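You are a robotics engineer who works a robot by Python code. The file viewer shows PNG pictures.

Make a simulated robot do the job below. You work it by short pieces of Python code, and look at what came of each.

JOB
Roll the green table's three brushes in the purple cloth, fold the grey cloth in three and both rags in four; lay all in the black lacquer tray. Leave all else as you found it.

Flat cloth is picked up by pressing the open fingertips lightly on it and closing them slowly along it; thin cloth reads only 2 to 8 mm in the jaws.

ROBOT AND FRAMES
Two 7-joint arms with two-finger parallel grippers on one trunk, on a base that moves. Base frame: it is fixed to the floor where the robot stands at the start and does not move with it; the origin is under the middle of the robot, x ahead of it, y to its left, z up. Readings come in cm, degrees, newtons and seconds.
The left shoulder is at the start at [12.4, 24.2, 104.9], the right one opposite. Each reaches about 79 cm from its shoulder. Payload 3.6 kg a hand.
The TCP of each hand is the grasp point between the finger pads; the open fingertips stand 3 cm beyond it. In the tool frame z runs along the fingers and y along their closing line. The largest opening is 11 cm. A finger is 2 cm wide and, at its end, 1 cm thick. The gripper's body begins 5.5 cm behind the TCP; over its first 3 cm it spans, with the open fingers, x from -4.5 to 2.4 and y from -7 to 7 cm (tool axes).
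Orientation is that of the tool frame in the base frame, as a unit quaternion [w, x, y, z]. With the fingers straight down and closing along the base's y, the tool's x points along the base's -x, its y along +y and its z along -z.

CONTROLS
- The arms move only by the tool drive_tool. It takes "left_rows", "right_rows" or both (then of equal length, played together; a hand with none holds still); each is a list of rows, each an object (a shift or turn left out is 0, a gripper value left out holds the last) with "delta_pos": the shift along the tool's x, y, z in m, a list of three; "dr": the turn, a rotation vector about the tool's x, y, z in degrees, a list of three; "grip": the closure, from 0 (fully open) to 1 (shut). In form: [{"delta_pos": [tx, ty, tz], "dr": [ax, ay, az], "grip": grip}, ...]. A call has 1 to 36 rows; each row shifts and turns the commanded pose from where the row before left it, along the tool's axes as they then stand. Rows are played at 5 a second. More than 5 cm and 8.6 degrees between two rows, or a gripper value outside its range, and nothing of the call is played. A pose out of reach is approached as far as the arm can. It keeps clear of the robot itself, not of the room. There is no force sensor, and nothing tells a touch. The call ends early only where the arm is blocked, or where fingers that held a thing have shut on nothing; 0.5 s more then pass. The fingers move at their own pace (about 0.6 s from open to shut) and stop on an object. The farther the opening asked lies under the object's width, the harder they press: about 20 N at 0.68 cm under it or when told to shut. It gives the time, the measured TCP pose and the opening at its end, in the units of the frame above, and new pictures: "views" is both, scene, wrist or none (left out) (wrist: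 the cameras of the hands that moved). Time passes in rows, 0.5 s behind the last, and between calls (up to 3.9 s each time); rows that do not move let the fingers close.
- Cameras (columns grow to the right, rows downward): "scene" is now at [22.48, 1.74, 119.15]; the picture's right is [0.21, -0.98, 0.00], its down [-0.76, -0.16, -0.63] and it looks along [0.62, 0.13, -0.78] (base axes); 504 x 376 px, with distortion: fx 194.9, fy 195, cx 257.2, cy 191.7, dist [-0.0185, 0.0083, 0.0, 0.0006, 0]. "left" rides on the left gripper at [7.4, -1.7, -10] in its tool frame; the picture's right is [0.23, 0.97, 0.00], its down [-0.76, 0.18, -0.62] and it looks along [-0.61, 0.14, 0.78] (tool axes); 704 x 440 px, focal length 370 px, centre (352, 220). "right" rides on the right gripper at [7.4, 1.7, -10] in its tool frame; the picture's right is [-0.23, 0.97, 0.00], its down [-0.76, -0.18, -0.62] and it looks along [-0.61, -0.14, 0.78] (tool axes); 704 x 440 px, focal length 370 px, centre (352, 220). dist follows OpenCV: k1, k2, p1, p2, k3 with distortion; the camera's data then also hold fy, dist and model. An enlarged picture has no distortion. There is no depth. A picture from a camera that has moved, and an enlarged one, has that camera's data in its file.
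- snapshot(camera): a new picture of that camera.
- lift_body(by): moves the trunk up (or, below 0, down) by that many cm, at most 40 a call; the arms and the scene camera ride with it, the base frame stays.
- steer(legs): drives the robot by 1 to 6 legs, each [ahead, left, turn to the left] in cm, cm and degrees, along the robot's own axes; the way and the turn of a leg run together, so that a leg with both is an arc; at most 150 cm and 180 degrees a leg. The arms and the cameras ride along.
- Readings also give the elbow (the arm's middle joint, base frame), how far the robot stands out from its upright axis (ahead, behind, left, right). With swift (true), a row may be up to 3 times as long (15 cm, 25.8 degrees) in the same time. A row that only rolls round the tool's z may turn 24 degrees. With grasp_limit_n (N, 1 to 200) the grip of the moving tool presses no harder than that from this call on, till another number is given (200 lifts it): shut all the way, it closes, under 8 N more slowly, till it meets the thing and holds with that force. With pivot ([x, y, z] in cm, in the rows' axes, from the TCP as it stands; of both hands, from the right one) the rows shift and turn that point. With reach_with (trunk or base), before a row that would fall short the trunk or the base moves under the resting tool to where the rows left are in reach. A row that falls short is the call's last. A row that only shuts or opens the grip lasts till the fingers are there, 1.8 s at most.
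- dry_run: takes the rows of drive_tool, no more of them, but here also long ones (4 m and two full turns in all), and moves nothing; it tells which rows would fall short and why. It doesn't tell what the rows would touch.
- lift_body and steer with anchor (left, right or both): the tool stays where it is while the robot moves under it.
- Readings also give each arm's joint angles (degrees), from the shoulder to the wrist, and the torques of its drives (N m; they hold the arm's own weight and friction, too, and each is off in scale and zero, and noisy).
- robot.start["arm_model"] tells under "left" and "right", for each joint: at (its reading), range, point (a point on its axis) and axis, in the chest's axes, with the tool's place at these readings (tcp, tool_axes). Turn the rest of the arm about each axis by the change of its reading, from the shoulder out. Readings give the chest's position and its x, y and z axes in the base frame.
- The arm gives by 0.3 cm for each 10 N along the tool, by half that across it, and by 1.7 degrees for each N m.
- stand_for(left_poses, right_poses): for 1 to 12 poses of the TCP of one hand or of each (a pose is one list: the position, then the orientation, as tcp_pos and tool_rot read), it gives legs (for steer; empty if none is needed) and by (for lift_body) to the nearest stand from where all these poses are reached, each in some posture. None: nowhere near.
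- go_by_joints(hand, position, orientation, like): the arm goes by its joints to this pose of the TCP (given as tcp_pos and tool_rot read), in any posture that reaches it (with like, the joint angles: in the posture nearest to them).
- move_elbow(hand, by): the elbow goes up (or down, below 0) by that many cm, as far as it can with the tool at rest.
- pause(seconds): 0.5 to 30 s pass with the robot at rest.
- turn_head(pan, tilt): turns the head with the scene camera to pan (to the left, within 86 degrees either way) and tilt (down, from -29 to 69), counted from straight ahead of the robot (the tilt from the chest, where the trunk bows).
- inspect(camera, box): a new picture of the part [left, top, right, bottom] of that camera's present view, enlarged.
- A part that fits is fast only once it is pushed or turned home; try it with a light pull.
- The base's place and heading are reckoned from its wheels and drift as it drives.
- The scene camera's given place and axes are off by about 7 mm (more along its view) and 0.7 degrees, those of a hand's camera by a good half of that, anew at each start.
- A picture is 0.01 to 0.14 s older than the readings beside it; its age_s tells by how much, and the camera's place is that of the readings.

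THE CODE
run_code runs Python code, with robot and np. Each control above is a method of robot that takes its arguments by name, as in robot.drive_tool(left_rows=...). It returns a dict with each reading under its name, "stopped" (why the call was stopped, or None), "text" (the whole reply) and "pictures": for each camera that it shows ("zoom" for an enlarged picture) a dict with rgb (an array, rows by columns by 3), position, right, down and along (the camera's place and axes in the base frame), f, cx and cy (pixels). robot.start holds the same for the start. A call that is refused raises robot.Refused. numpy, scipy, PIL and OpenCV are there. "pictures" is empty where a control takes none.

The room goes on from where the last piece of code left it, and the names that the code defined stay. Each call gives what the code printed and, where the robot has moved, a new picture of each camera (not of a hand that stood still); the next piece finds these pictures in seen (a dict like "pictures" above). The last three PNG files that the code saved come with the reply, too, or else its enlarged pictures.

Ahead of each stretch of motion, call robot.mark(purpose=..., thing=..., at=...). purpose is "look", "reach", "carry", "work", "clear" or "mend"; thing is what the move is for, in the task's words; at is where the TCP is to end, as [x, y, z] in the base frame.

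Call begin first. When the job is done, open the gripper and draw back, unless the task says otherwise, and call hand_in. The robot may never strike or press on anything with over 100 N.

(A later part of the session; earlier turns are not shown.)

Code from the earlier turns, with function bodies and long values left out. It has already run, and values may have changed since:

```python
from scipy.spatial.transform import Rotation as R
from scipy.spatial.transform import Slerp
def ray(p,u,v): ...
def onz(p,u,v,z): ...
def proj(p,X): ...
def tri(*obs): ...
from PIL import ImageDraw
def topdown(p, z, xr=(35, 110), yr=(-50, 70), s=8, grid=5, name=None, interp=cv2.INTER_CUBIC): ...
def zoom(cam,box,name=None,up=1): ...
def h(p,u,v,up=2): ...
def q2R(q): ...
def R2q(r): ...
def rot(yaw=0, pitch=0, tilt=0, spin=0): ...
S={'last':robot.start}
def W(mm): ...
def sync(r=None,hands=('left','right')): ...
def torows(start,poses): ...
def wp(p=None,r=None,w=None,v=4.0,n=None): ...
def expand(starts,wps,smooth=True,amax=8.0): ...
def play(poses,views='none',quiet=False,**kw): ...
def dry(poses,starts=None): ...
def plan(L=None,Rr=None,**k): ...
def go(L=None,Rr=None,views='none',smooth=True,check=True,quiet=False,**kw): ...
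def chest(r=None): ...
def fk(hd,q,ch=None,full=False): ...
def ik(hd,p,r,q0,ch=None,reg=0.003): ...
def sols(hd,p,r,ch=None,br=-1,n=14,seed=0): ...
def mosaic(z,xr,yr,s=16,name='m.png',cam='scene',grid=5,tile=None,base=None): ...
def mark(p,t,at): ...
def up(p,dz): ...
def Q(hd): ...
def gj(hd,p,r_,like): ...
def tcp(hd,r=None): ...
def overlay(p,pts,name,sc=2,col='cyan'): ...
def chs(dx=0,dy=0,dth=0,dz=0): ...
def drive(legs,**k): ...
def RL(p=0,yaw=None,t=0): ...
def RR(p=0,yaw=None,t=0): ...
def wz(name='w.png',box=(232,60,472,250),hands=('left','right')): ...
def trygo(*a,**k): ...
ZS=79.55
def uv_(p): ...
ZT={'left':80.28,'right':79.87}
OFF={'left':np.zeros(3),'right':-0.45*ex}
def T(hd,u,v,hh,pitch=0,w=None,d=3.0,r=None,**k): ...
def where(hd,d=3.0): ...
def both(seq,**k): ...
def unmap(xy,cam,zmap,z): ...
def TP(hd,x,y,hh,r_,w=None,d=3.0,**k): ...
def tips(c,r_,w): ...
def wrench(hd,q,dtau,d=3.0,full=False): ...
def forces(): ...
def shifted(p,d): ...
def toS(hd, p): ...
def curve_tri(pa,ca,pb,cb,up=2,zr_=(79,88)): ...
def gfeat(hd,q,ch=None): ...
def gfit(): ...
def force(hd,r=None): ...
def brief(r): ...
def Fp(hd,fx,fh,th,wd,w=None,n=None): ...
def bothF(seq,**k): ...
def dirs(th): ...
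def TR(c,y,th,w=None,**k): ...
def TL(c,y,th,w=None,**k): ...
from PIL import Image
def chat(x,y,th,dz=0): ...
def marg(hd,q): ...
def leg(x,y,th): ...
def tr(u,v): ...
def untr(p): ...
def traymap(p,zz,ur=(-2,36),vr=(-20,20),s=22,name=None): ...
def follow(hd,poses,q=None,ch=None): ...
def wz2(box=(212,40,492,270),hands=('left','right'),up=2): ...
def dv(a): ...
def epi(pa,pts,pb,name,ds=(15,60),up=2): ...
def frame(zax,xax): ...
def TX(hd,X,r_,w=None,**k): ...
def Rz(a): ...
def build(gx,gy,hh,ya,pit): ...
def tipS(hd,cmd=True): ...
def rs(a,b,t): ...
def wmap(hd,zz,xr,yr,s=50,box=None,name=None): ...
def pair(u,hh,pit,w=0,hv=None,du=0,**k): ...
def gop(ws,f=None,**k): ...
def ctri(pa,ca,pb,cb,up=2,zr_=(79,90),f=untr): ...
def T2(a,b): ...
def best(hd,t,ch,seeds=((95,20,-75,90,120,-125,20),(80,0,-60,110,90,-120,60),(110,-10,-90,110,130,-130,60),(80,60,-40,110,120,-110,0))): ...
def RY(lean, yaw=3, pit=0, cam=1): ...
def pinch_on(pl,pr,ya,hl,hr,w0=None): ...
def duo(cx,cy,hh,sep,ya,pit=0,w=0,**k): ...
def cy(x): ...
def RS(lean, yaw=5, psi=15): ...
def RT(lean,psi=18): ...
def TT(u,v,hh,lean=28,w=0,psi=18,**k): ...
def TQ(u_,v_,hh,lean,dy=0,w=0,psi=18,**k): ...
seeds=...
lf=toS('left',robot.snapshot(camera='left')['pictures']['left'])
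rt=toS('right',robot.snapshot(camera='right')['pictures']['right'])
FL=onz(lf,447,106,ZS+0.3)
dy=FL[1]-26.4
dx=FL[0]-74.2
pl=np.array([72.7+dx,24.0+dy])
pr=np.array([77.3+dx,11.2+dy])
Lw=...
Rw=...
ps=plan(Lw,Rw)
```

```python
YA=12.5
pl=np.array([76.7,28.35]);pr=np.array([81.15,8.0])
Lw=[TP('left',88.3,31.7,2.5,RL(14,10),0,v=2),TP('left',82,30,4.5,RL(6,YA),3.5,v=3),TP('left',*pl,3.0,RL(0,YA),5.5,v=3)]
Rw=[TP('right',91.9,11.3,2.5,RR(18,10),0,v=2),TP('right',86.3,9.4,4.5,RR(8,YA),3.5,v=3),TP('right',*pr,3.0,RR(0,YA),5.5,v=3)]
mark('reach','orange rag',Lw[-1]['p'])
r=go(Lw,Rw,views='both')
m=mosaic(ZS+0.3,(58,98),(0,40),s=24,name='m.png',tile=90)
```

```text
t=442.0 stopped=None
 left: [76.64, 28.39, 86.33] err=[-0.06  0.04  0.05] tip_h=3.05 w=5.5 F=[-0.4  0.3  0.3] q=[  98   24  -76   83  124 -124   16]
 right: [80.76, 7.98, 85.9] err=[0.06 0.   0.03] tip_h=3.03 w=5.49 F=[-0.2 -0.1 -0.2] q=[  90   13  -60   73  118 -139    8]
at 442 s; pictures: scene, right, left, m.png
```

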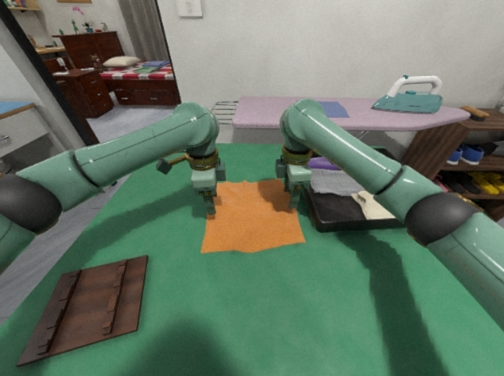

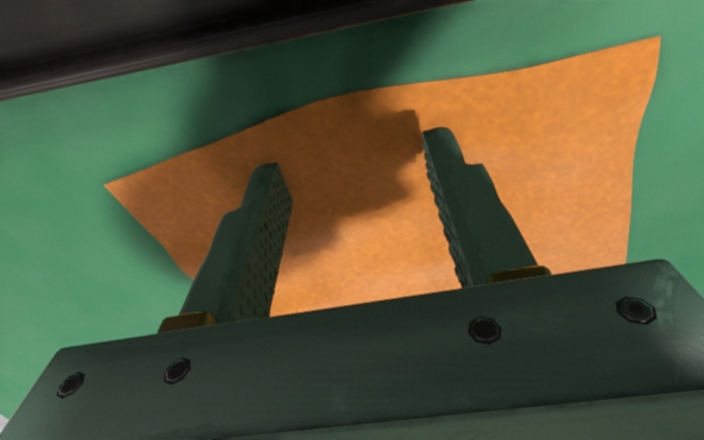

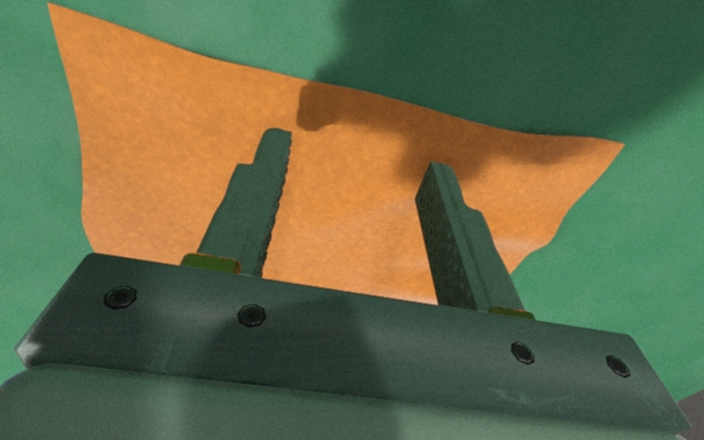

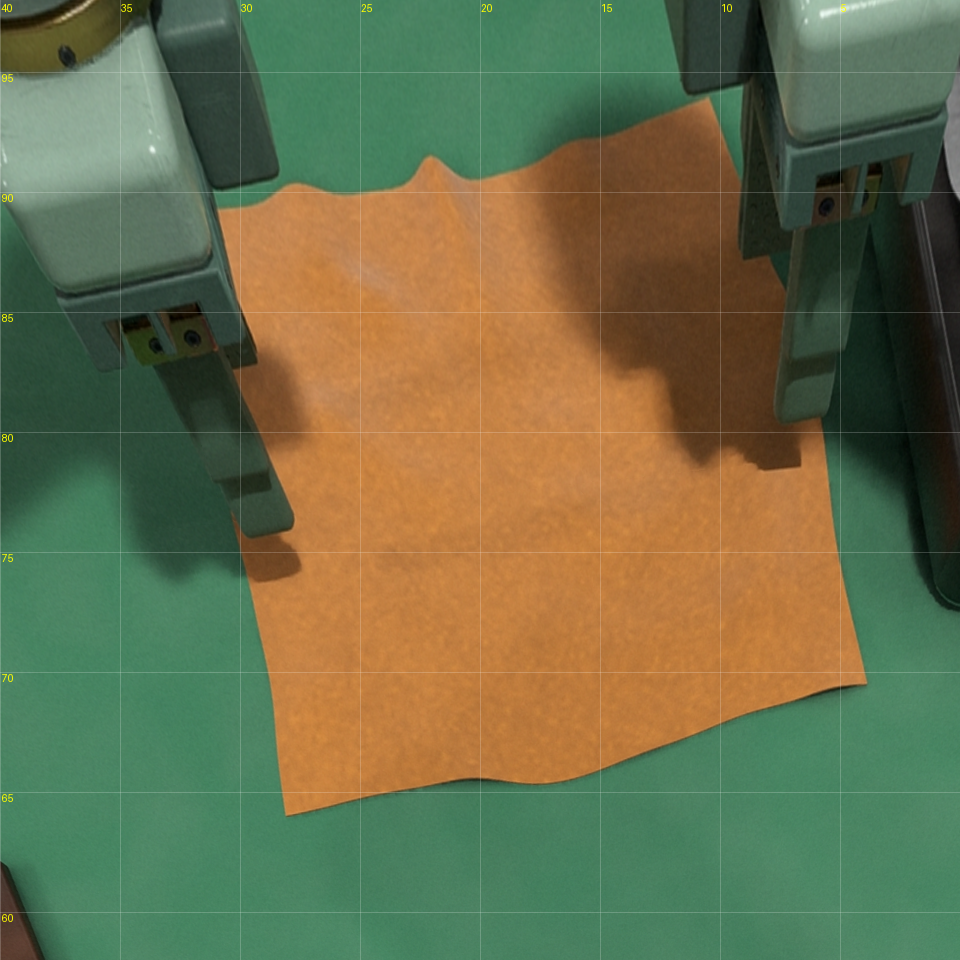

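```python
lf=toS('left',seen['left']);rt=toS('right',seen['right'])
z_=ZS+0.3
NLc,FLc,ML=[onz(lf,*uv,z_) for uv in ((48,3),(624,144),(350,90))]
NRc,FRc,MR=[onz(rt,*uv,z_) for uv in ((660,37),(104,185),(350,93))]
print(NLc,FLc,(NLc+FLc)/2,ML,np.linalg.norm(NLc-FLc));print(NRc,FRc,(NRc+FRc)/2,MR,np.linalg.norm(NRc-FRc))
print(tcp('left')[1].apply([0,1,0]),tcp('right')[1].apply([0,1,0]))
```

```text
[63.96 28.01 79.85] [88.85 33.36 79.85] [76.4  30.68 79.85] [75.75 29.98 79.85] 25.46681707313041
[69.25  4.06 79.85] [94.15 10.79 79.85] [81.7   7.42 79.85] [81.44  6.16 79.85] 25.80135801449104
[0.98 0.22 0.  ] [-0.98 -0.22 -0.01]
at 442 s; pictures: none, as the robot has not moved
```

```python
pl=np.array([76.9,28.33]);pr=np.array([81.5,8.1]);hl,hr=-0.2,-0.22
Lw=[TP('left',*pl,0.6,RL(0,YA),5.5,v=1.3),TP('left',*pl,hl,RL(0,YA),5.5,n=2),TP('left',*pl,hl+0.1,RL(0,YA),0.8,n=9),TP('left',*pl,hl+0.35,RL(0,YA),0,n=3)]
Rw=[TP('right',*pr,0.6,RR(0,YA),5.5,v=1.3),TP('right',*pr,hr,RR(0,YA),5.5,n=2),TP('right',*pr,hr+0.1,RR(0,YA),0.8,n=9),TP('right',*pr,hr+0.35,RR(0,YA),0,n=3)]
mark('reach','orange rag',Lw[1]['p'])
r=trygo(Lw,Rw,smooth=False,views='both');brief(r)
m=mosaic(ZS+0.3,(58,98),(0,40),s=24,name='m.png',tile=90)
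```

```text
t=447.6 stopped=None
 left: [76.84, 28.41, 83.4] err=[-0.06  0.08 -0.03] tip_h=0.12 w=0.21 F=[-0.2 -0.   0.4] q=[  95   24  -75   82  119 -121   14]
 right: [81.07, 8.14, 83.05] err=[0.02 0.06 0.05] tip_h=0.18 w=0.22 F=[0.8 1.  1.9] q=[  86   12  -59   72  112 -135    4]
t=447.6 stopped=None
 left: [76.84, 28.41, 83.4] err=[-0.06  0.08 -0.03] tip_h=0.12 w=0.21 F=[-0.2 -0.   0.4] q=[  95   24  -75   82  119 -121   14]
 right: [81.07, 8.14, 83.05] err=[0.02 0.06 0.05] tip_h=0.18 w=0.22 F=[0.8 1.  1.9] q=[  86   12  -59   72  112 -135    4]
at 448 s; pictures: scene, right, left, m.png
```

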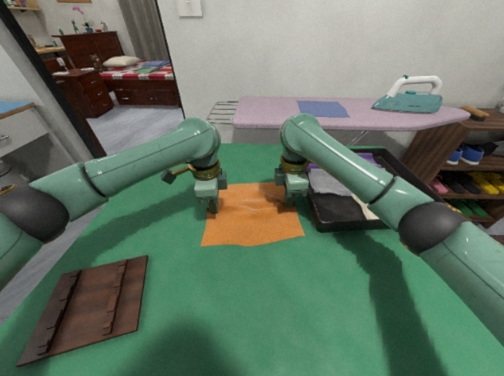

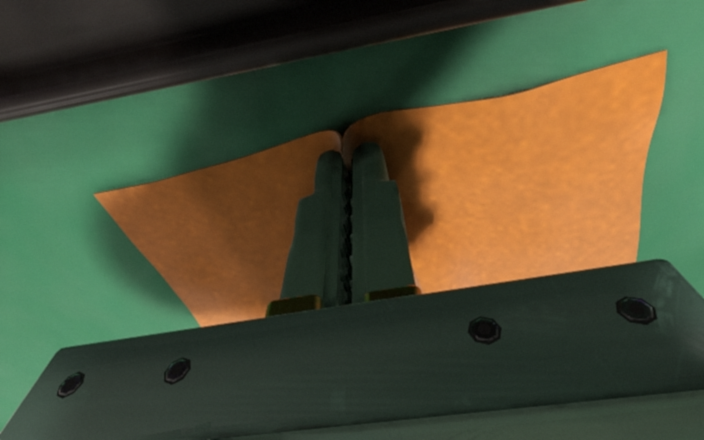

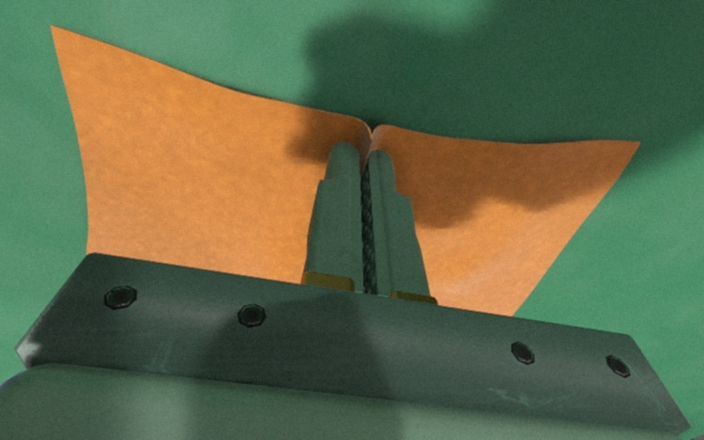

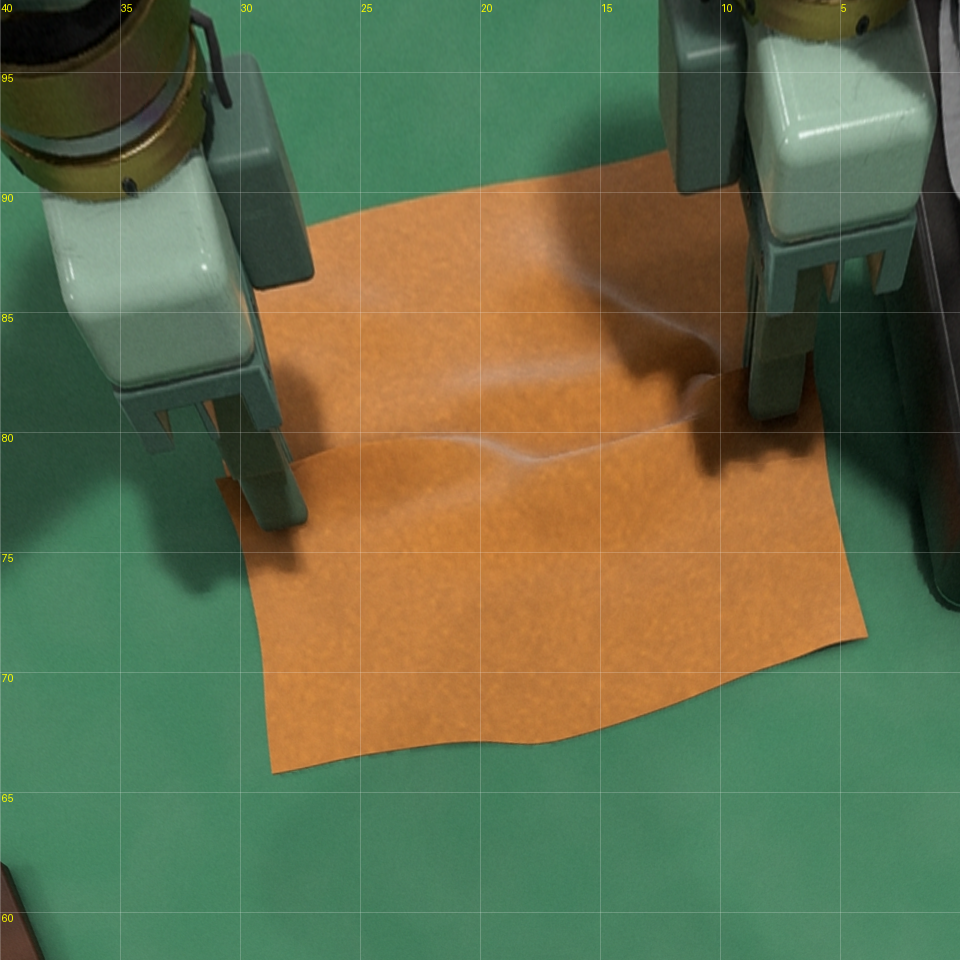

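```python
lf=toS('left',seen['left']);rt=toS('right',seen['right'])
print([np.linalg.norm(onz(lf,*uv,z_)[:2]-onz(lf,371,128,z_)[:2]).round(1) for uv in ((51,25),(640,142))],[np.linalg.norm(onz(rt,*uv,z_)[:2]-onz(rt,342,134,z_)[:2]).round(1) for uv in ((667,50),(94,194))])
keys=[('right','grip',TP('right',65.5,-37.9,0,RS(75,5,20),8)),('right','pre',TP('right',64.4,-42.5,0.5,RS(75,5,20),8)),('right','hang',TQ(7,16,26,26,-8,psi=20)),('right','fin',TQ(7,13,2.4,-26,psi=20)),('right','strk',TQ(7,14.5,4,-16,psi=20)),
('left','strip',TP('left',60.5,-19,1.5,RL(0,5),0)),('right','strip',TP('right',62,-40,1.5,RR(0,5),0))]
for bx,by,th in ((16,-8,0),(18,-8,0),(18,-10,3),(20,-10,0),(20,-12,3),(20,-8,0),(18,-6,0)):
    ch=chat(bx,by,th);print(bx,by,th,[(n,round(e,1),int(m_)) for hd,n,t in keys for q,e,m_ in [best(hd,t,ch,seeds)]])
```

```text
[np.float64(11.1), np.float64(10.7)] [np.float64(11.2), np.float64(11.0)]
16 -8 0 [('grip', 0.0, 19), ('pre', 0.0, 11), ('hang', 0.0, 29), ('fin', 0.0, 8), ('strk', 0.0, 12), ('strip', 0.0, 16), ('strip', 0.0, 21)]
18 -8 0 [('grip', 0.0, 17), ('pre', 0.0, 9), ('hang', 0.0, 32), ('fin', 0.0, 10), ('strk', 0.0, 14), ('strip', 0.0, 16), ('strip', 0.0, 17)]
18 -10 3 [('grip', 0.0, 18), ('pre', 0.0, 10), ('hang', 0.0, 33), ('fin', 0.0, 11), ('strk', 0.0, 15), ('strip', 0.0, 15), ('strip', 0.0, 13)]
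20 -10 0 [('grip', 0.0, 19), ('pre', 0.0, 11), ('hang', 0.0, 29), ('fin', 0.0, 7), ('strk', 0.0, 11), ('strip', 0.0, 19), ('strip', 0.0, 11)]
20 -12 3 [('grip', 0.0, 20), ('pre', 0.0, 11), ('hang', 0.0, 31), ('fin', 0.0, 8), ('strk', 0.0, 12), ('strip', 0.0, 19), ('strip', 0.0, 8)]
20 -8 0 [('grip', 0.0, 16), ('pre', 0.0, 8), ('hang', 0.0, 33), ('fin', 0.0, 11), ('strk', 0.0, 15), ('strip', 0.0, 16), ('strip', 0.0, 12)]
18 -6 0 [('grip', 0.0, 14), ('pre', 0.0, 7), ('hang', 0.0, 35), ('fin', 0.0, 14), ('strk', 0.0, 18), ('strip', 0.0, 12), ('strip', 0.0, 18)]
at 448 s; pictures: none, as the robot has not moved
```

```python
c=(pl+pr)/2;sep0=np.linalg.norm(pl-pr);print(sep0)
ws=[duo(c[0],c[1],6,sep0+0.25,YA,v=2.2),duo(c[0]-1,c[1]-0.3,12.5,sep0+0.45,YA-0.5,v=2.5),duo(68.5,13,15.5,sep0+0.45,10.3,v=3)]
mark('work','orange rag',ws[-1][0]['p'])
r=gop(ws,f=trygo,views='wrist')
if not r['stopped'] and min(r['left_grip_width'],r['right_grip_width'])>0.12:
    mark('carry','orange rag',[66,0,98])
    r=drive([leg(17,-8.7,0.4)])
    a,b=wz2((150,0,600,281),up=1)
    m=mosaic(ZS,(42,112),(-48,30),s=12,name='m.png')
```

```text
20.746394867542644
t=450.2 stopped=None
 left: [66.55, 23.53, 98.75] err=[-0.06  0.1  -0.03] tip_h=15.47 w=0.21 F=[ 0.3 -0.4 -0.2] q=[ 120   26  -82  102  149 -126   37]
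 right: [69.92, 2.54, 98.34] err=[-0.03 -0.01 -0.03] tip_h=15.47 w=0.21 F=[-0.2  0.1 -0.7] q=[ 115   33  -77  104  150 -133   28]
None [17.6, -9.13, 0.9] [27.72, -8.76, 105.3]
t=453.0 stopped=None
 left: [66.38, 0.18, 98.76] err=[0. 0. 0.] tip_h=15.48 w=0.21 F=[ 0.2 -0.2 -0.9] q=[ 120   26  -82  102  149 -126   37]
 right: [67.83, -21.0, 98.32] err=[0. 0. 0.] tip_h=15.45 w=0.21 F=[-0.5 -0.4  0.6] q=[ 115   33  -77  104  150 -133   28]
at 454 s; pictures: scene, right, left, l.png, r.png, m.png
```

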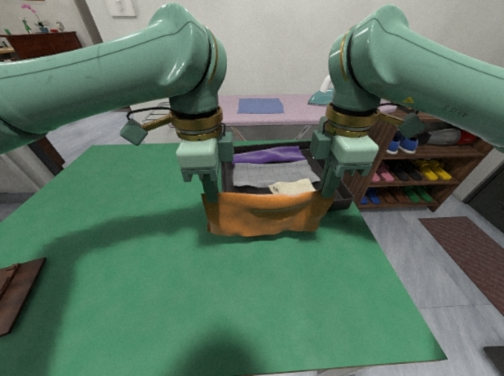

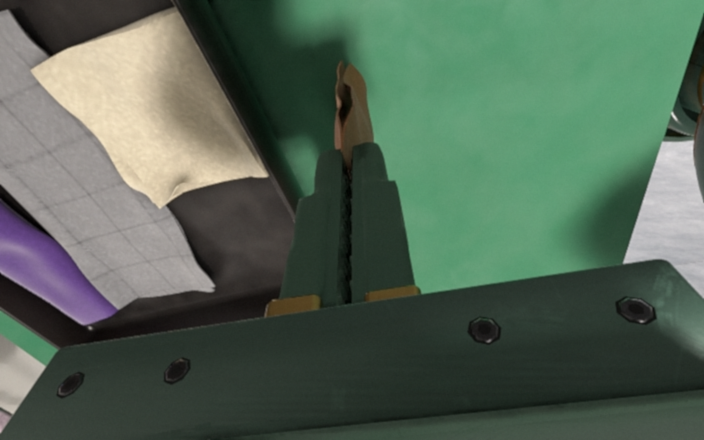

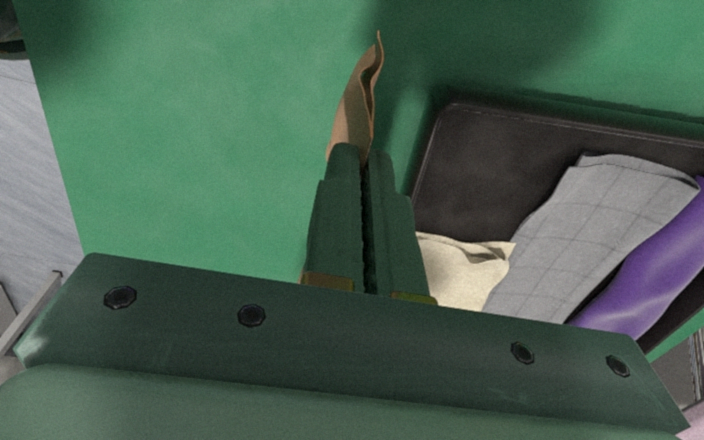

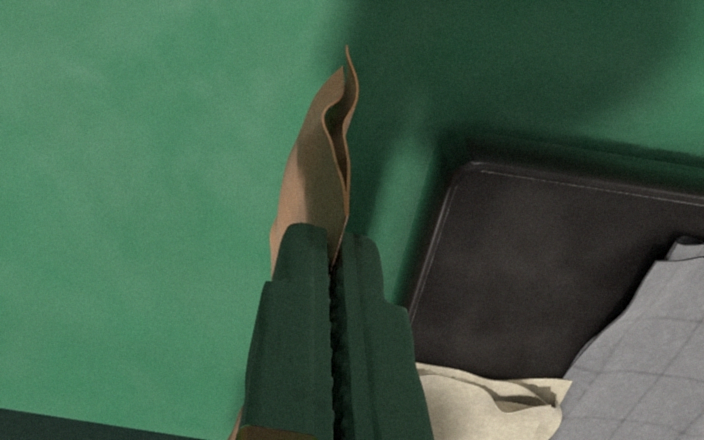

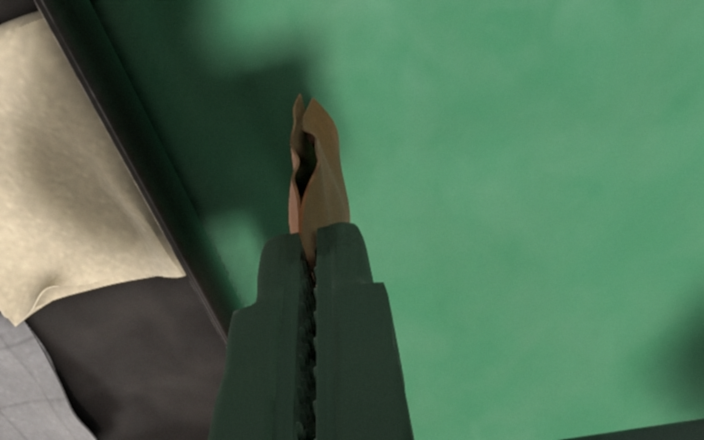

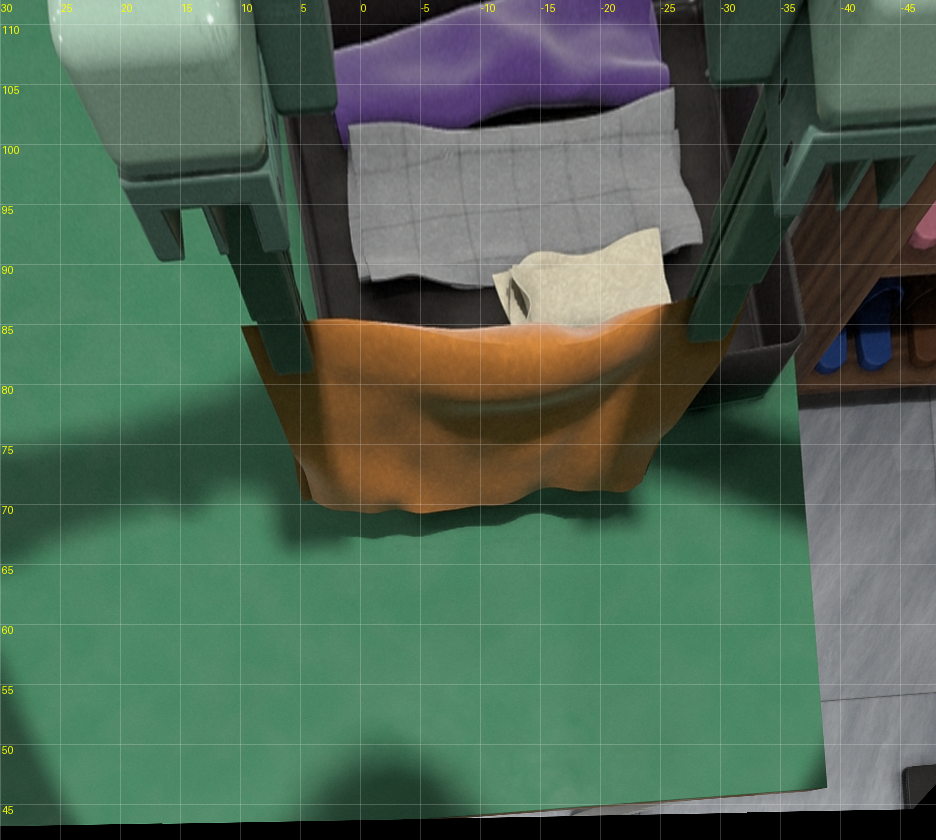

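```python
def cy(x): return -28.5+(x-60.5)*np.tan(np.radians(5))
ws=[duo(70.5,-22,15.0,21.5,5,v=3.5),duo(72.6,cy(72.6),14.2,21.55,5,v=2),duo(71.3,cy(71.3),11.6,21.55,5,v=1.3),duo(63.5,cy(63.5),4.2,21.55,5,v=1.7),duo(60.0,cy(60.0),1.7,21.55,5,v=1.2)]
ps=plan([a for a,b in ws],[b for a,b in ws]);print(len(ps['left']),dry(ps))
mark('work','orange rag',ws[-1][1]['p'])
r=gop(ws,f=trygo,views='both')
m=mosaic(ZS+0.5,(52,84),(-48,-8),s=24,name='m.png',tile=90)
```

```text
21 every row is in reach
t=458.8 stopped=None
 left: [58.97, -17.73, 84.99] err=[-0.09  0.08  0.01] tip_h=1.71 w=0.21 F=[0.2 1.2 1. ] q=[ 105   -4  -90   96  124 -111   49]
 right: [60.54, -39.23, 84.56] err=[ 0.05  0.07 -0.01] tip_h=1.69 w=0.21 F=[ 0.   0.3 -0.3] q=[  85   72  -68  129  125 -117    0]
at 459 s; pictures: scene, right, left, m.png
```

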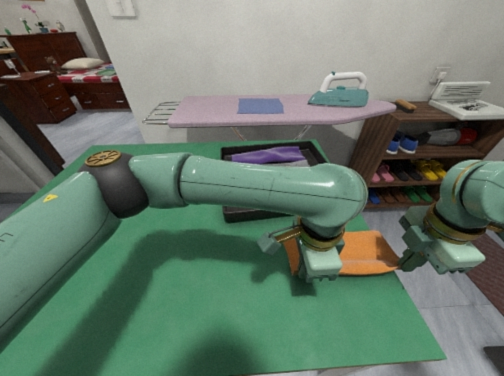

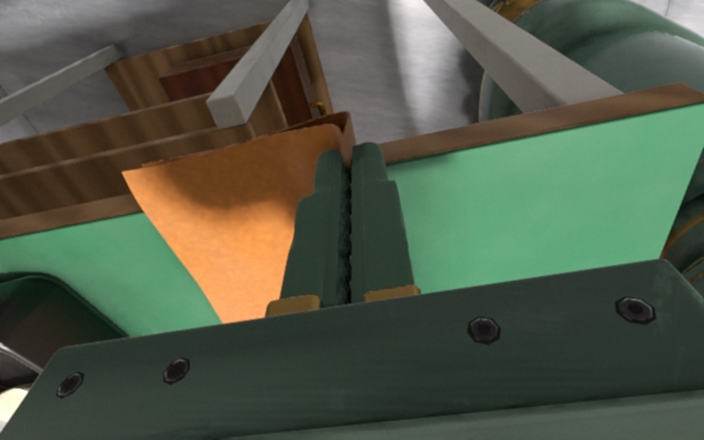

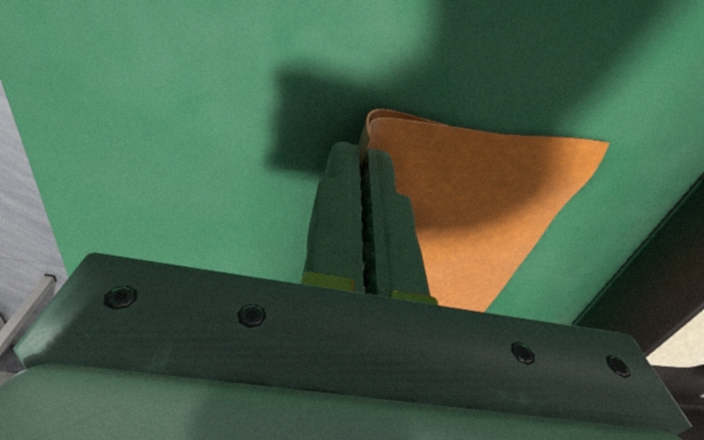

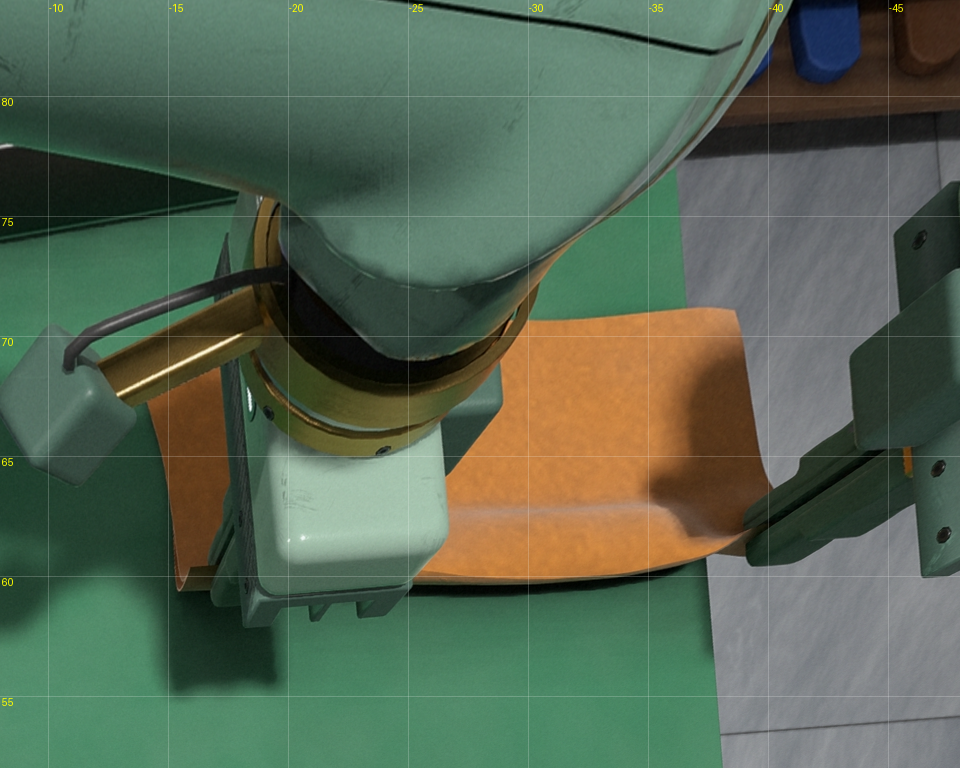

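```python
RG=RS(77,5,20);sl=Slerp([0,1],R.concatenate([RR(0,5),RG]))
c0=cy(59.8)-0.6
ws=[duo(59.8,c0,1.3,21.55,5,n=2),duo(59.7,c0,1.2,21.55,5,w=2.0,n=2),duo(57.6,c0-0.2,1.6,21.55,5,w=2.2,v=1.0)]
Lw=[a for a,b in ws]+[TP('left',57,-18,5,RL(0,5),2.0,v=2.5),TP('left',59,-4,11,RL(3,5),1.0),TP('left',62,18,13,RL(8,5),1.0)]
Rw=[b for a,b in ws]+[TP('right',58.6,-41,5,sl(0.05),3,v=2.5),TP('right',62,-44.5,7,sl(0.5),6),TP('right',63.8,-43.3,-0.1,RG,8)]
ps=plan(Lw,Rw);t=dry(ps);print(len(ps['left']),t)
if 'every row is in reach' in t and 'short' not in t:
    mark('clear','orange rag',Rw[-1]['p'])
    r=trygo(Lw,Rw,views='both')
    m=mosaic(ZS+0.4,(52,78),(-46,-10),s=28,name='m.png',tile=90)
```

```text
24 right hand would fall short: row 17, 18, 20 (row 17: joint 5 at its end (1 is at the shoulder); short by 0.2 cm and 8.0 degrees; another posture of the arm reaches the last pose; with reach_with the robot looks for a place from which the rows are in reach)
at 459 s; pictures: scene
```

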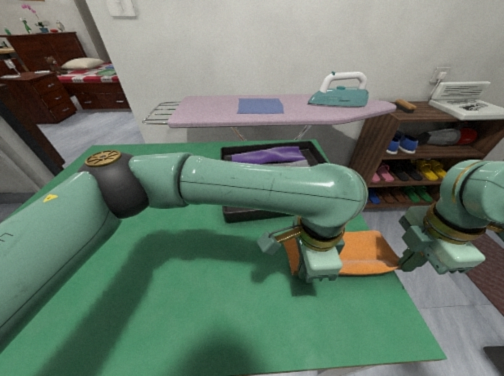

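```python
base_R=[b for a,b in ws]
res=[]
for nm,mid in (('a',[TP('right',59,-40.5,4.5,sl(0.03),3,v=2.5),TP('right',64,-42.5,4.5,sl(0.5),6)]),
 ('b',[TP('right',59,-40.5,4.5,rot(5,3,0,85),3,v=2.5),TP('right',64,-42.5,5,rot(5,15,15,35),5)]),
 ('c',[TP('right',59,-40.5,4.5,rot(5,3,0,85),3,v=2.5),TP('right',64,-42.5,5,rot(5,22,20,50),5)]),
 ('d',[TP('right',59,-40.5,4.5,rot(5,3,0,85),3,v=2.5),TP('right',64,-43,4.5,rot(5,25,35,70),5)]),
 ('e',[TP('right',59,-40.5,4.5,rot(5,3,0,85),3,v=2.5),TP('right',64,-43,4.5,rot(5,25,10,10),5)])):
    for lean,psi in ((77,20),(70,22)):
        Rw=base_R+mid+[TP('right',63.8,-43.3,-0.1,RS(lean,5,psi),8)]
        ps=plan(None,Rw);t=dry(ps);o=follow('right',ps['right']);print(nm,lean,len(o),t[:110],o[-1][0].round(),max(q[4] for q,e in o).round())
```

```text
a 77 25 every row is in reach [  4.  54.  13.  91. 162. -97.  25.] 163.0
a 70 25 every row is in reach [ -5.  65.  12.  97. 162. -81.  13.] 163.0
b 77 27 right hand would fall short: row 24, 25, 26, 27 (row 24: joint 3, 5 at its end (1 is at the shoulder); short b [ 146.  109. -146.  108.  163.  -66.    9.] 163.0
b 70 26 right hand would fall short: row 24, 25, 26 (row 24: joint 5 at its end (1 is at the shoulder); short by 0.9 c [ 143.  105. -146.  107.  163.  -62.    4.] 163.0
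c 77 27 right hand would fall short: row 23, 24, 25, 26, 27 (row 23: joint 5 at its end (1 is at the shoulder); short  [ 146.  109. -146.  108.  163.  -66.    9.] 163.0
c 70 26 right hand would fall short: row 24, 25, 26 (row 24: joint 3, 5 at its end (1 is at the shoulder); short by 0. [ 143.  105. -146.  107.  163.  -62.    4.] 163.0
d 77 28 right hand would fall short: row 22, 23, 24, 25, 26, 27, 28 (row 22: joint 3, 5 at its end (1 is at the should [ 146.  109. -146.  108.  163.  -66.    9.] 163.0
d 70 28 right hand would fall short: row 23, 24, 25, 26, 27, 28 (row 23: joint 3, 5 at its end (1 is at the shoulder); [ 143.  105. -146.  107.  163.  -62.    4.] 163.0
e 77 29 right hand would fall short: row 27, 28, 29 (row 27: joint 3, 5 at its end (1 is at the shoulder); short by 0. [ 146.  109. -146.  108.  163.  -66.    9.] 163.0
e 70 28 right hand would fall short: row 27, 28 (row 27: joint 3, 5 at its end (1 is at the shoulder); short by 0.7 cm [ 143.  105. -146.  107.  163.  -62.    4.] 163.0
at 459 s; pictures: scene
```

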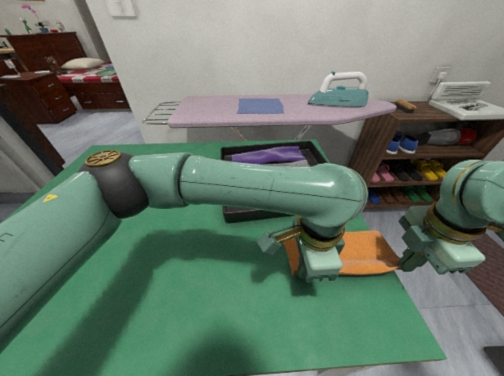

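```python
Rw=base_R+[TP('right',59,-40.5,4.5,sl(0.03),3,v=2.5),TP('right',64,-42.5,4.5,sl(0.5),6),TP('right',63.8,-43.3,-0.1,RG,8)]
ps=plan(Lw,Rw);t=dry(ps);print(len(ps['left']),t)
if 'every row is in reach' in t and 'short' not in t:
    mark('clear','orange rag',Rw[-1]['p'])
    r=trygo(Lw,Rw,views='both')
    m=mosaic(ZS+0.4,(52,78),(-46,-10),s=28,name='m.png',tile=90)
```

```text
25 every row is in reach
t=464.7 stopped=None
 left: [61.53, 18.13, 96.29] err=[-0.05  0.17  0.04] tip_h=13.04 w=1.0 F=[-0.5  0.5  0.2] q=[ 114   63  -76  128  142 -126   24]
 right: [62.58, -46.09, 80.43] err=[0.01 0.06 0.03] tip_h=-0.08 w=8.02 F=[0.8 1.5 0.1] q=[  5  52  15  91 161 -98  28]
at 465 s; pictures: scene, right, left, m.png
```

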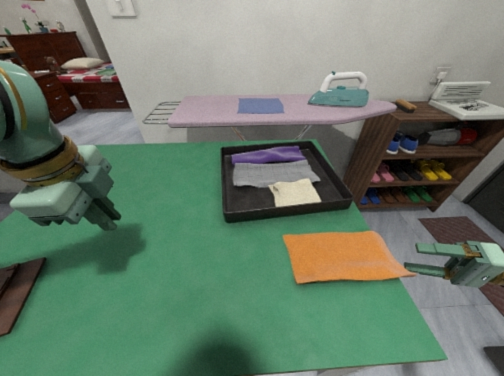

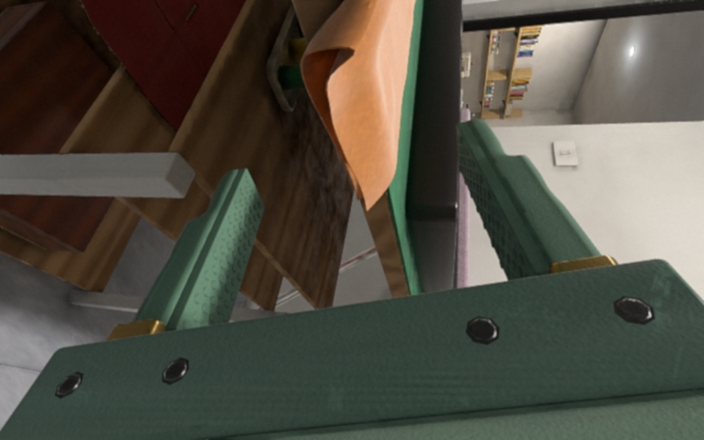

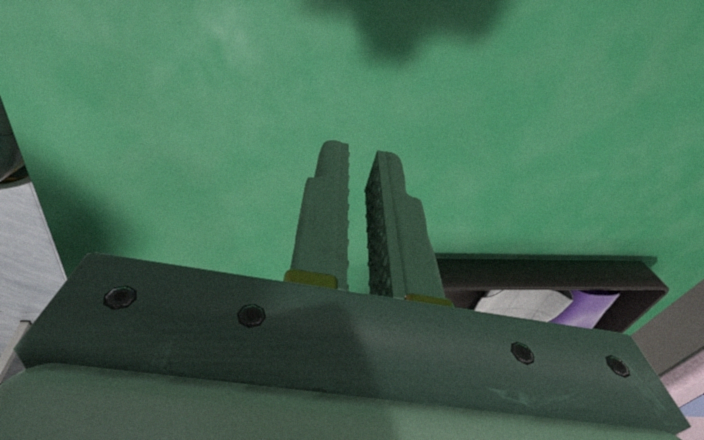

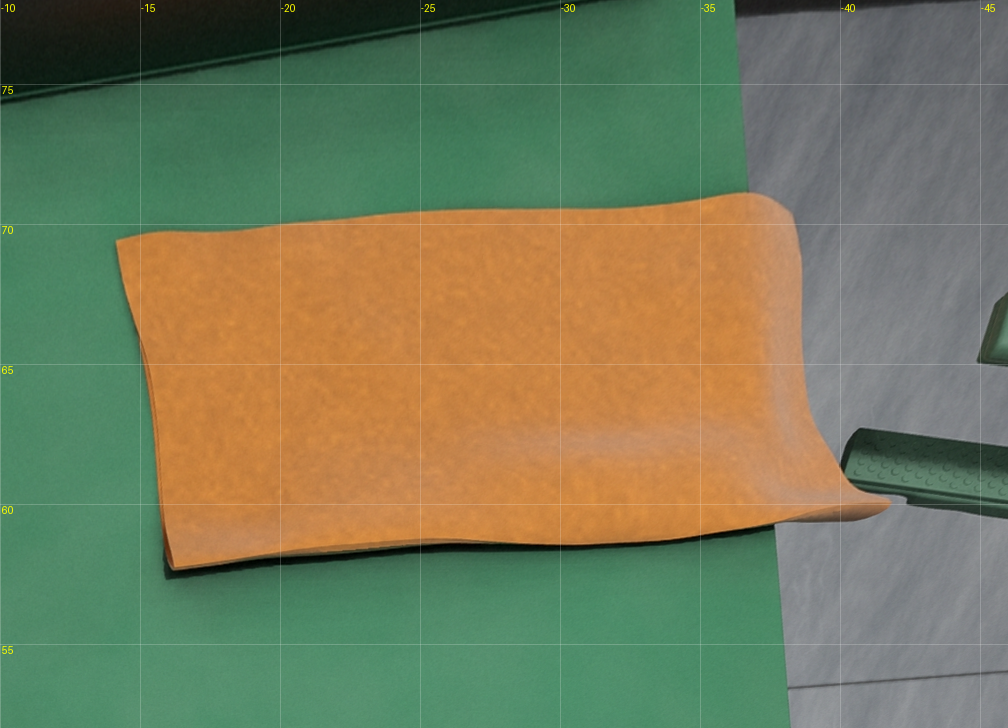

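```python
sc=zoom('scene',(360,215,470,297),'s.png',2)
b=zoom('right',(200,0,560,300),'r.png',2)
bS=shifted(b,-OFF['right']+np.array([0,0,ZS-ZT['right']]))
I=Image.open('r.png').convert('RGB');d=ImageDraw.Draw(I)
for dy,col in ((0,'red'),(-1,'yellow'),(-2,'cyan')):
  for dz in (0,-2):
    P=np.array([[x,-37.3+(x-65)*0.075+dy,ZS+dz] for x in np.arange(59,85,2.)]);uv=proj(bS,P)*2
    for (u,v),p_ in zip(uv,P):
        d.ellipse([u-3,v-3,u+3,v+3],fill=col)
        if dy==0 and dz==0: d.text((u+5,v),str(int(p_[0])),fill='white')
I.save('r.png')
t=tipS('right',False);m_=tcp('right')[1];w=S['last']['right_grip_width']
I=Image.open('s.png').convert('RGB');d=ImageDraw.Draw(I)
for s_ in (-1,1):
    for sx in (-1,1):
        X=t+m_.apply([sx*1.0,s_*(w/2+(0.9 if s_>0 else 0)),0]);u,v=proj(sc,X[None])[0]*2;d.ellipse([u-3,v-3,u+3,v+3],fill='red');print(X.round(2),u.round(),v.round())
for x in range(55,78,2):
    u,v=proj(sc,np.array([[x,-37.3+(x-65)*0.075,ZS]]))[0]*2;d.ellipse([u-2,v-2,u+2,v+2],fill='blue')
I.save('s.png')
```

```text
[ 64.86 -44.41  75.64] 422.0 438.0
[ 62.93 -43.91  75.48] 440.0 510.0
[ 64.69 -42.38  84.32] 529.0 260.0
[ 62.76 -41.87  84.17] 553.0 337.0
at 465 s; pictures: r.png, s.png
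```

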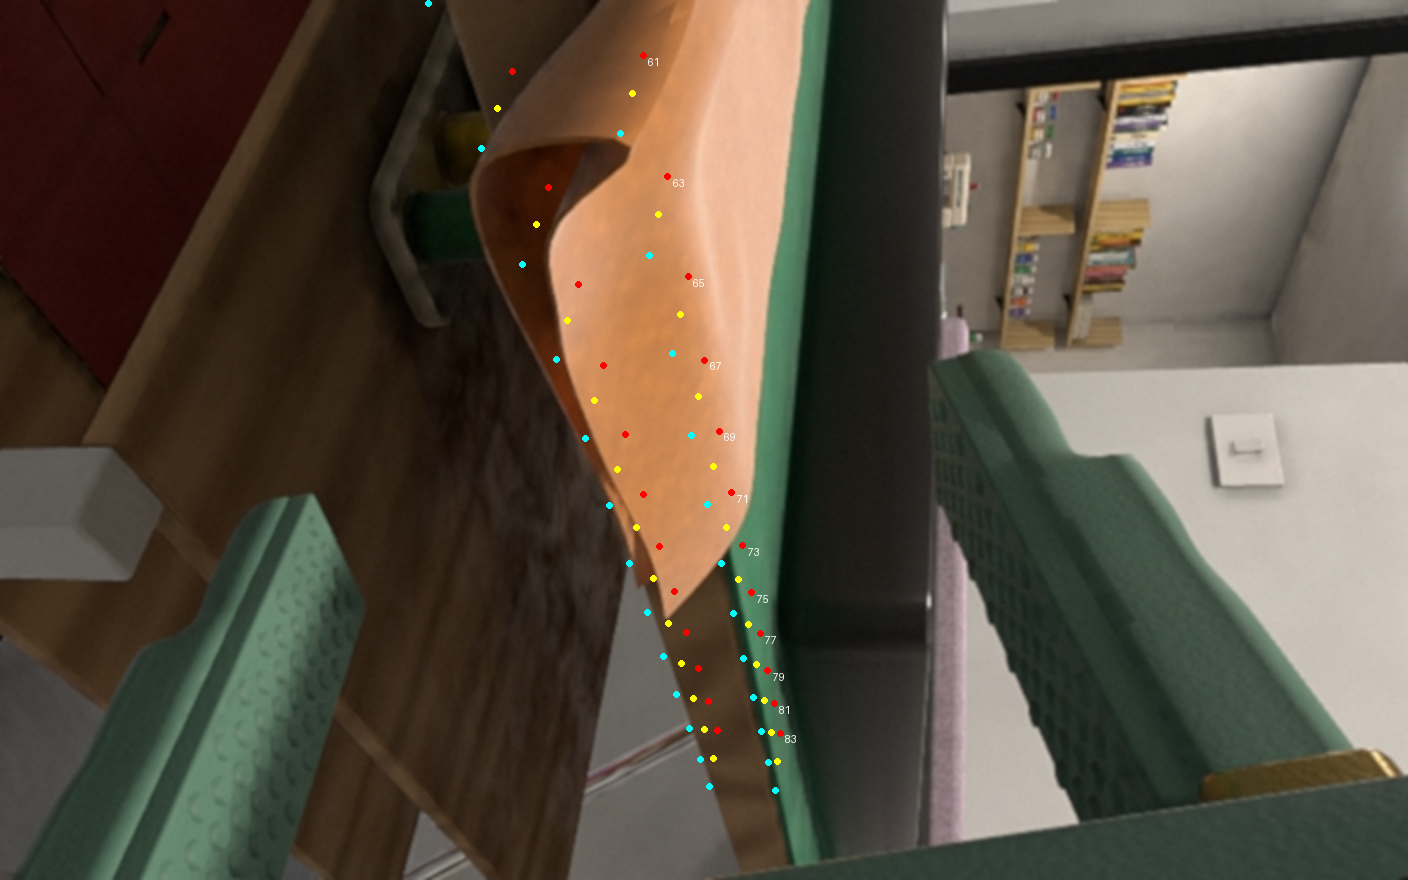

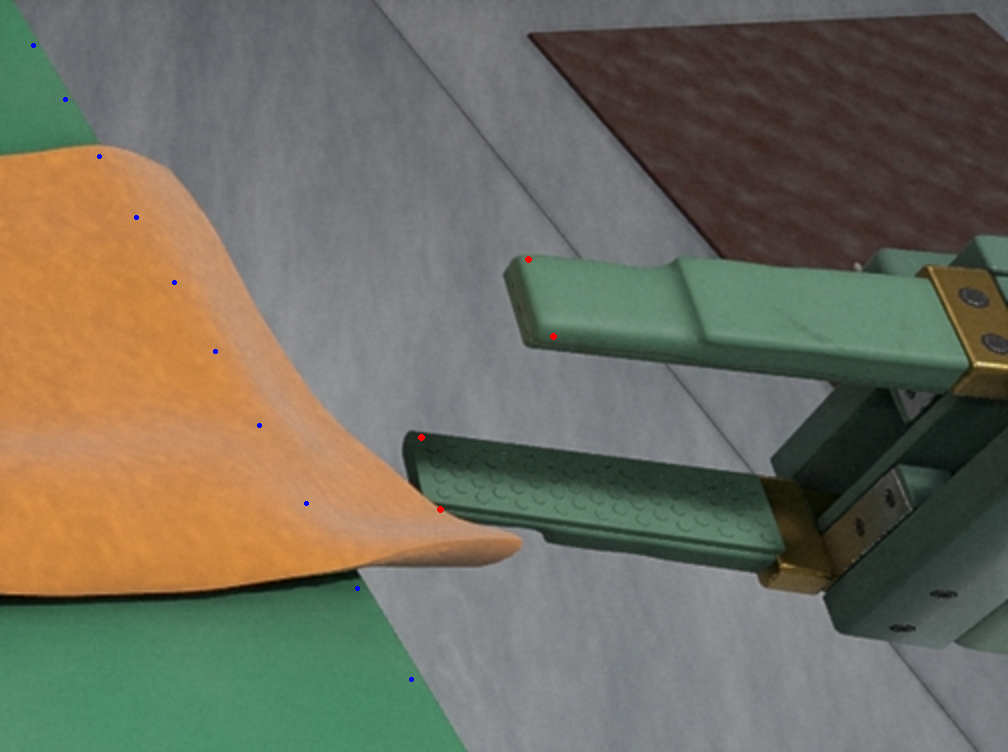

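```python
mark('reach','orange rag',[63.9,-41.2,80.9])
Rw=[TP('right',65.2,-37.5,-0.5,RG,8,v=1.6),TP('right',65.2,-38.0,-0.15,RG,4.5,n=3),TP('right',65.15,-38.4,0.35,RG,0,n=4),TP('right',65.15,-38.4,0.35,RG,0,n=1)]
r=trygo(None,Rw,views='both')
b=zoom('right',(200,0,560,300),'r.png',2)
sc=zoom('scene',(360,215,470,297),'s.png',2)
st=zoom('scene',(212,135,362,247))
traymap(st,ZS+1.2,ur=(-3,22),vr=(-20,22),s=24,name='m.png');
```

```text
t=467.4 stopped=None
 left: [61.54, 18.08, 96.27] err=[-0.04  0.12  0.02] tip_h=13.02 w=1.0 F=[-0.   0.1 -0.1] q=[ 114   63  -76  128  142 -126   25]
 right: [63.91, -41.22, 80.9] err=[-0.01  0.03  0.05] tip_h=0.38 w=0.23 F=[ 1.5  2.8 -0.1] q=[  8  50  11  98 153 -90  30]
at 467 s; pictures: scene, right, r.png, s.png, m.png
```

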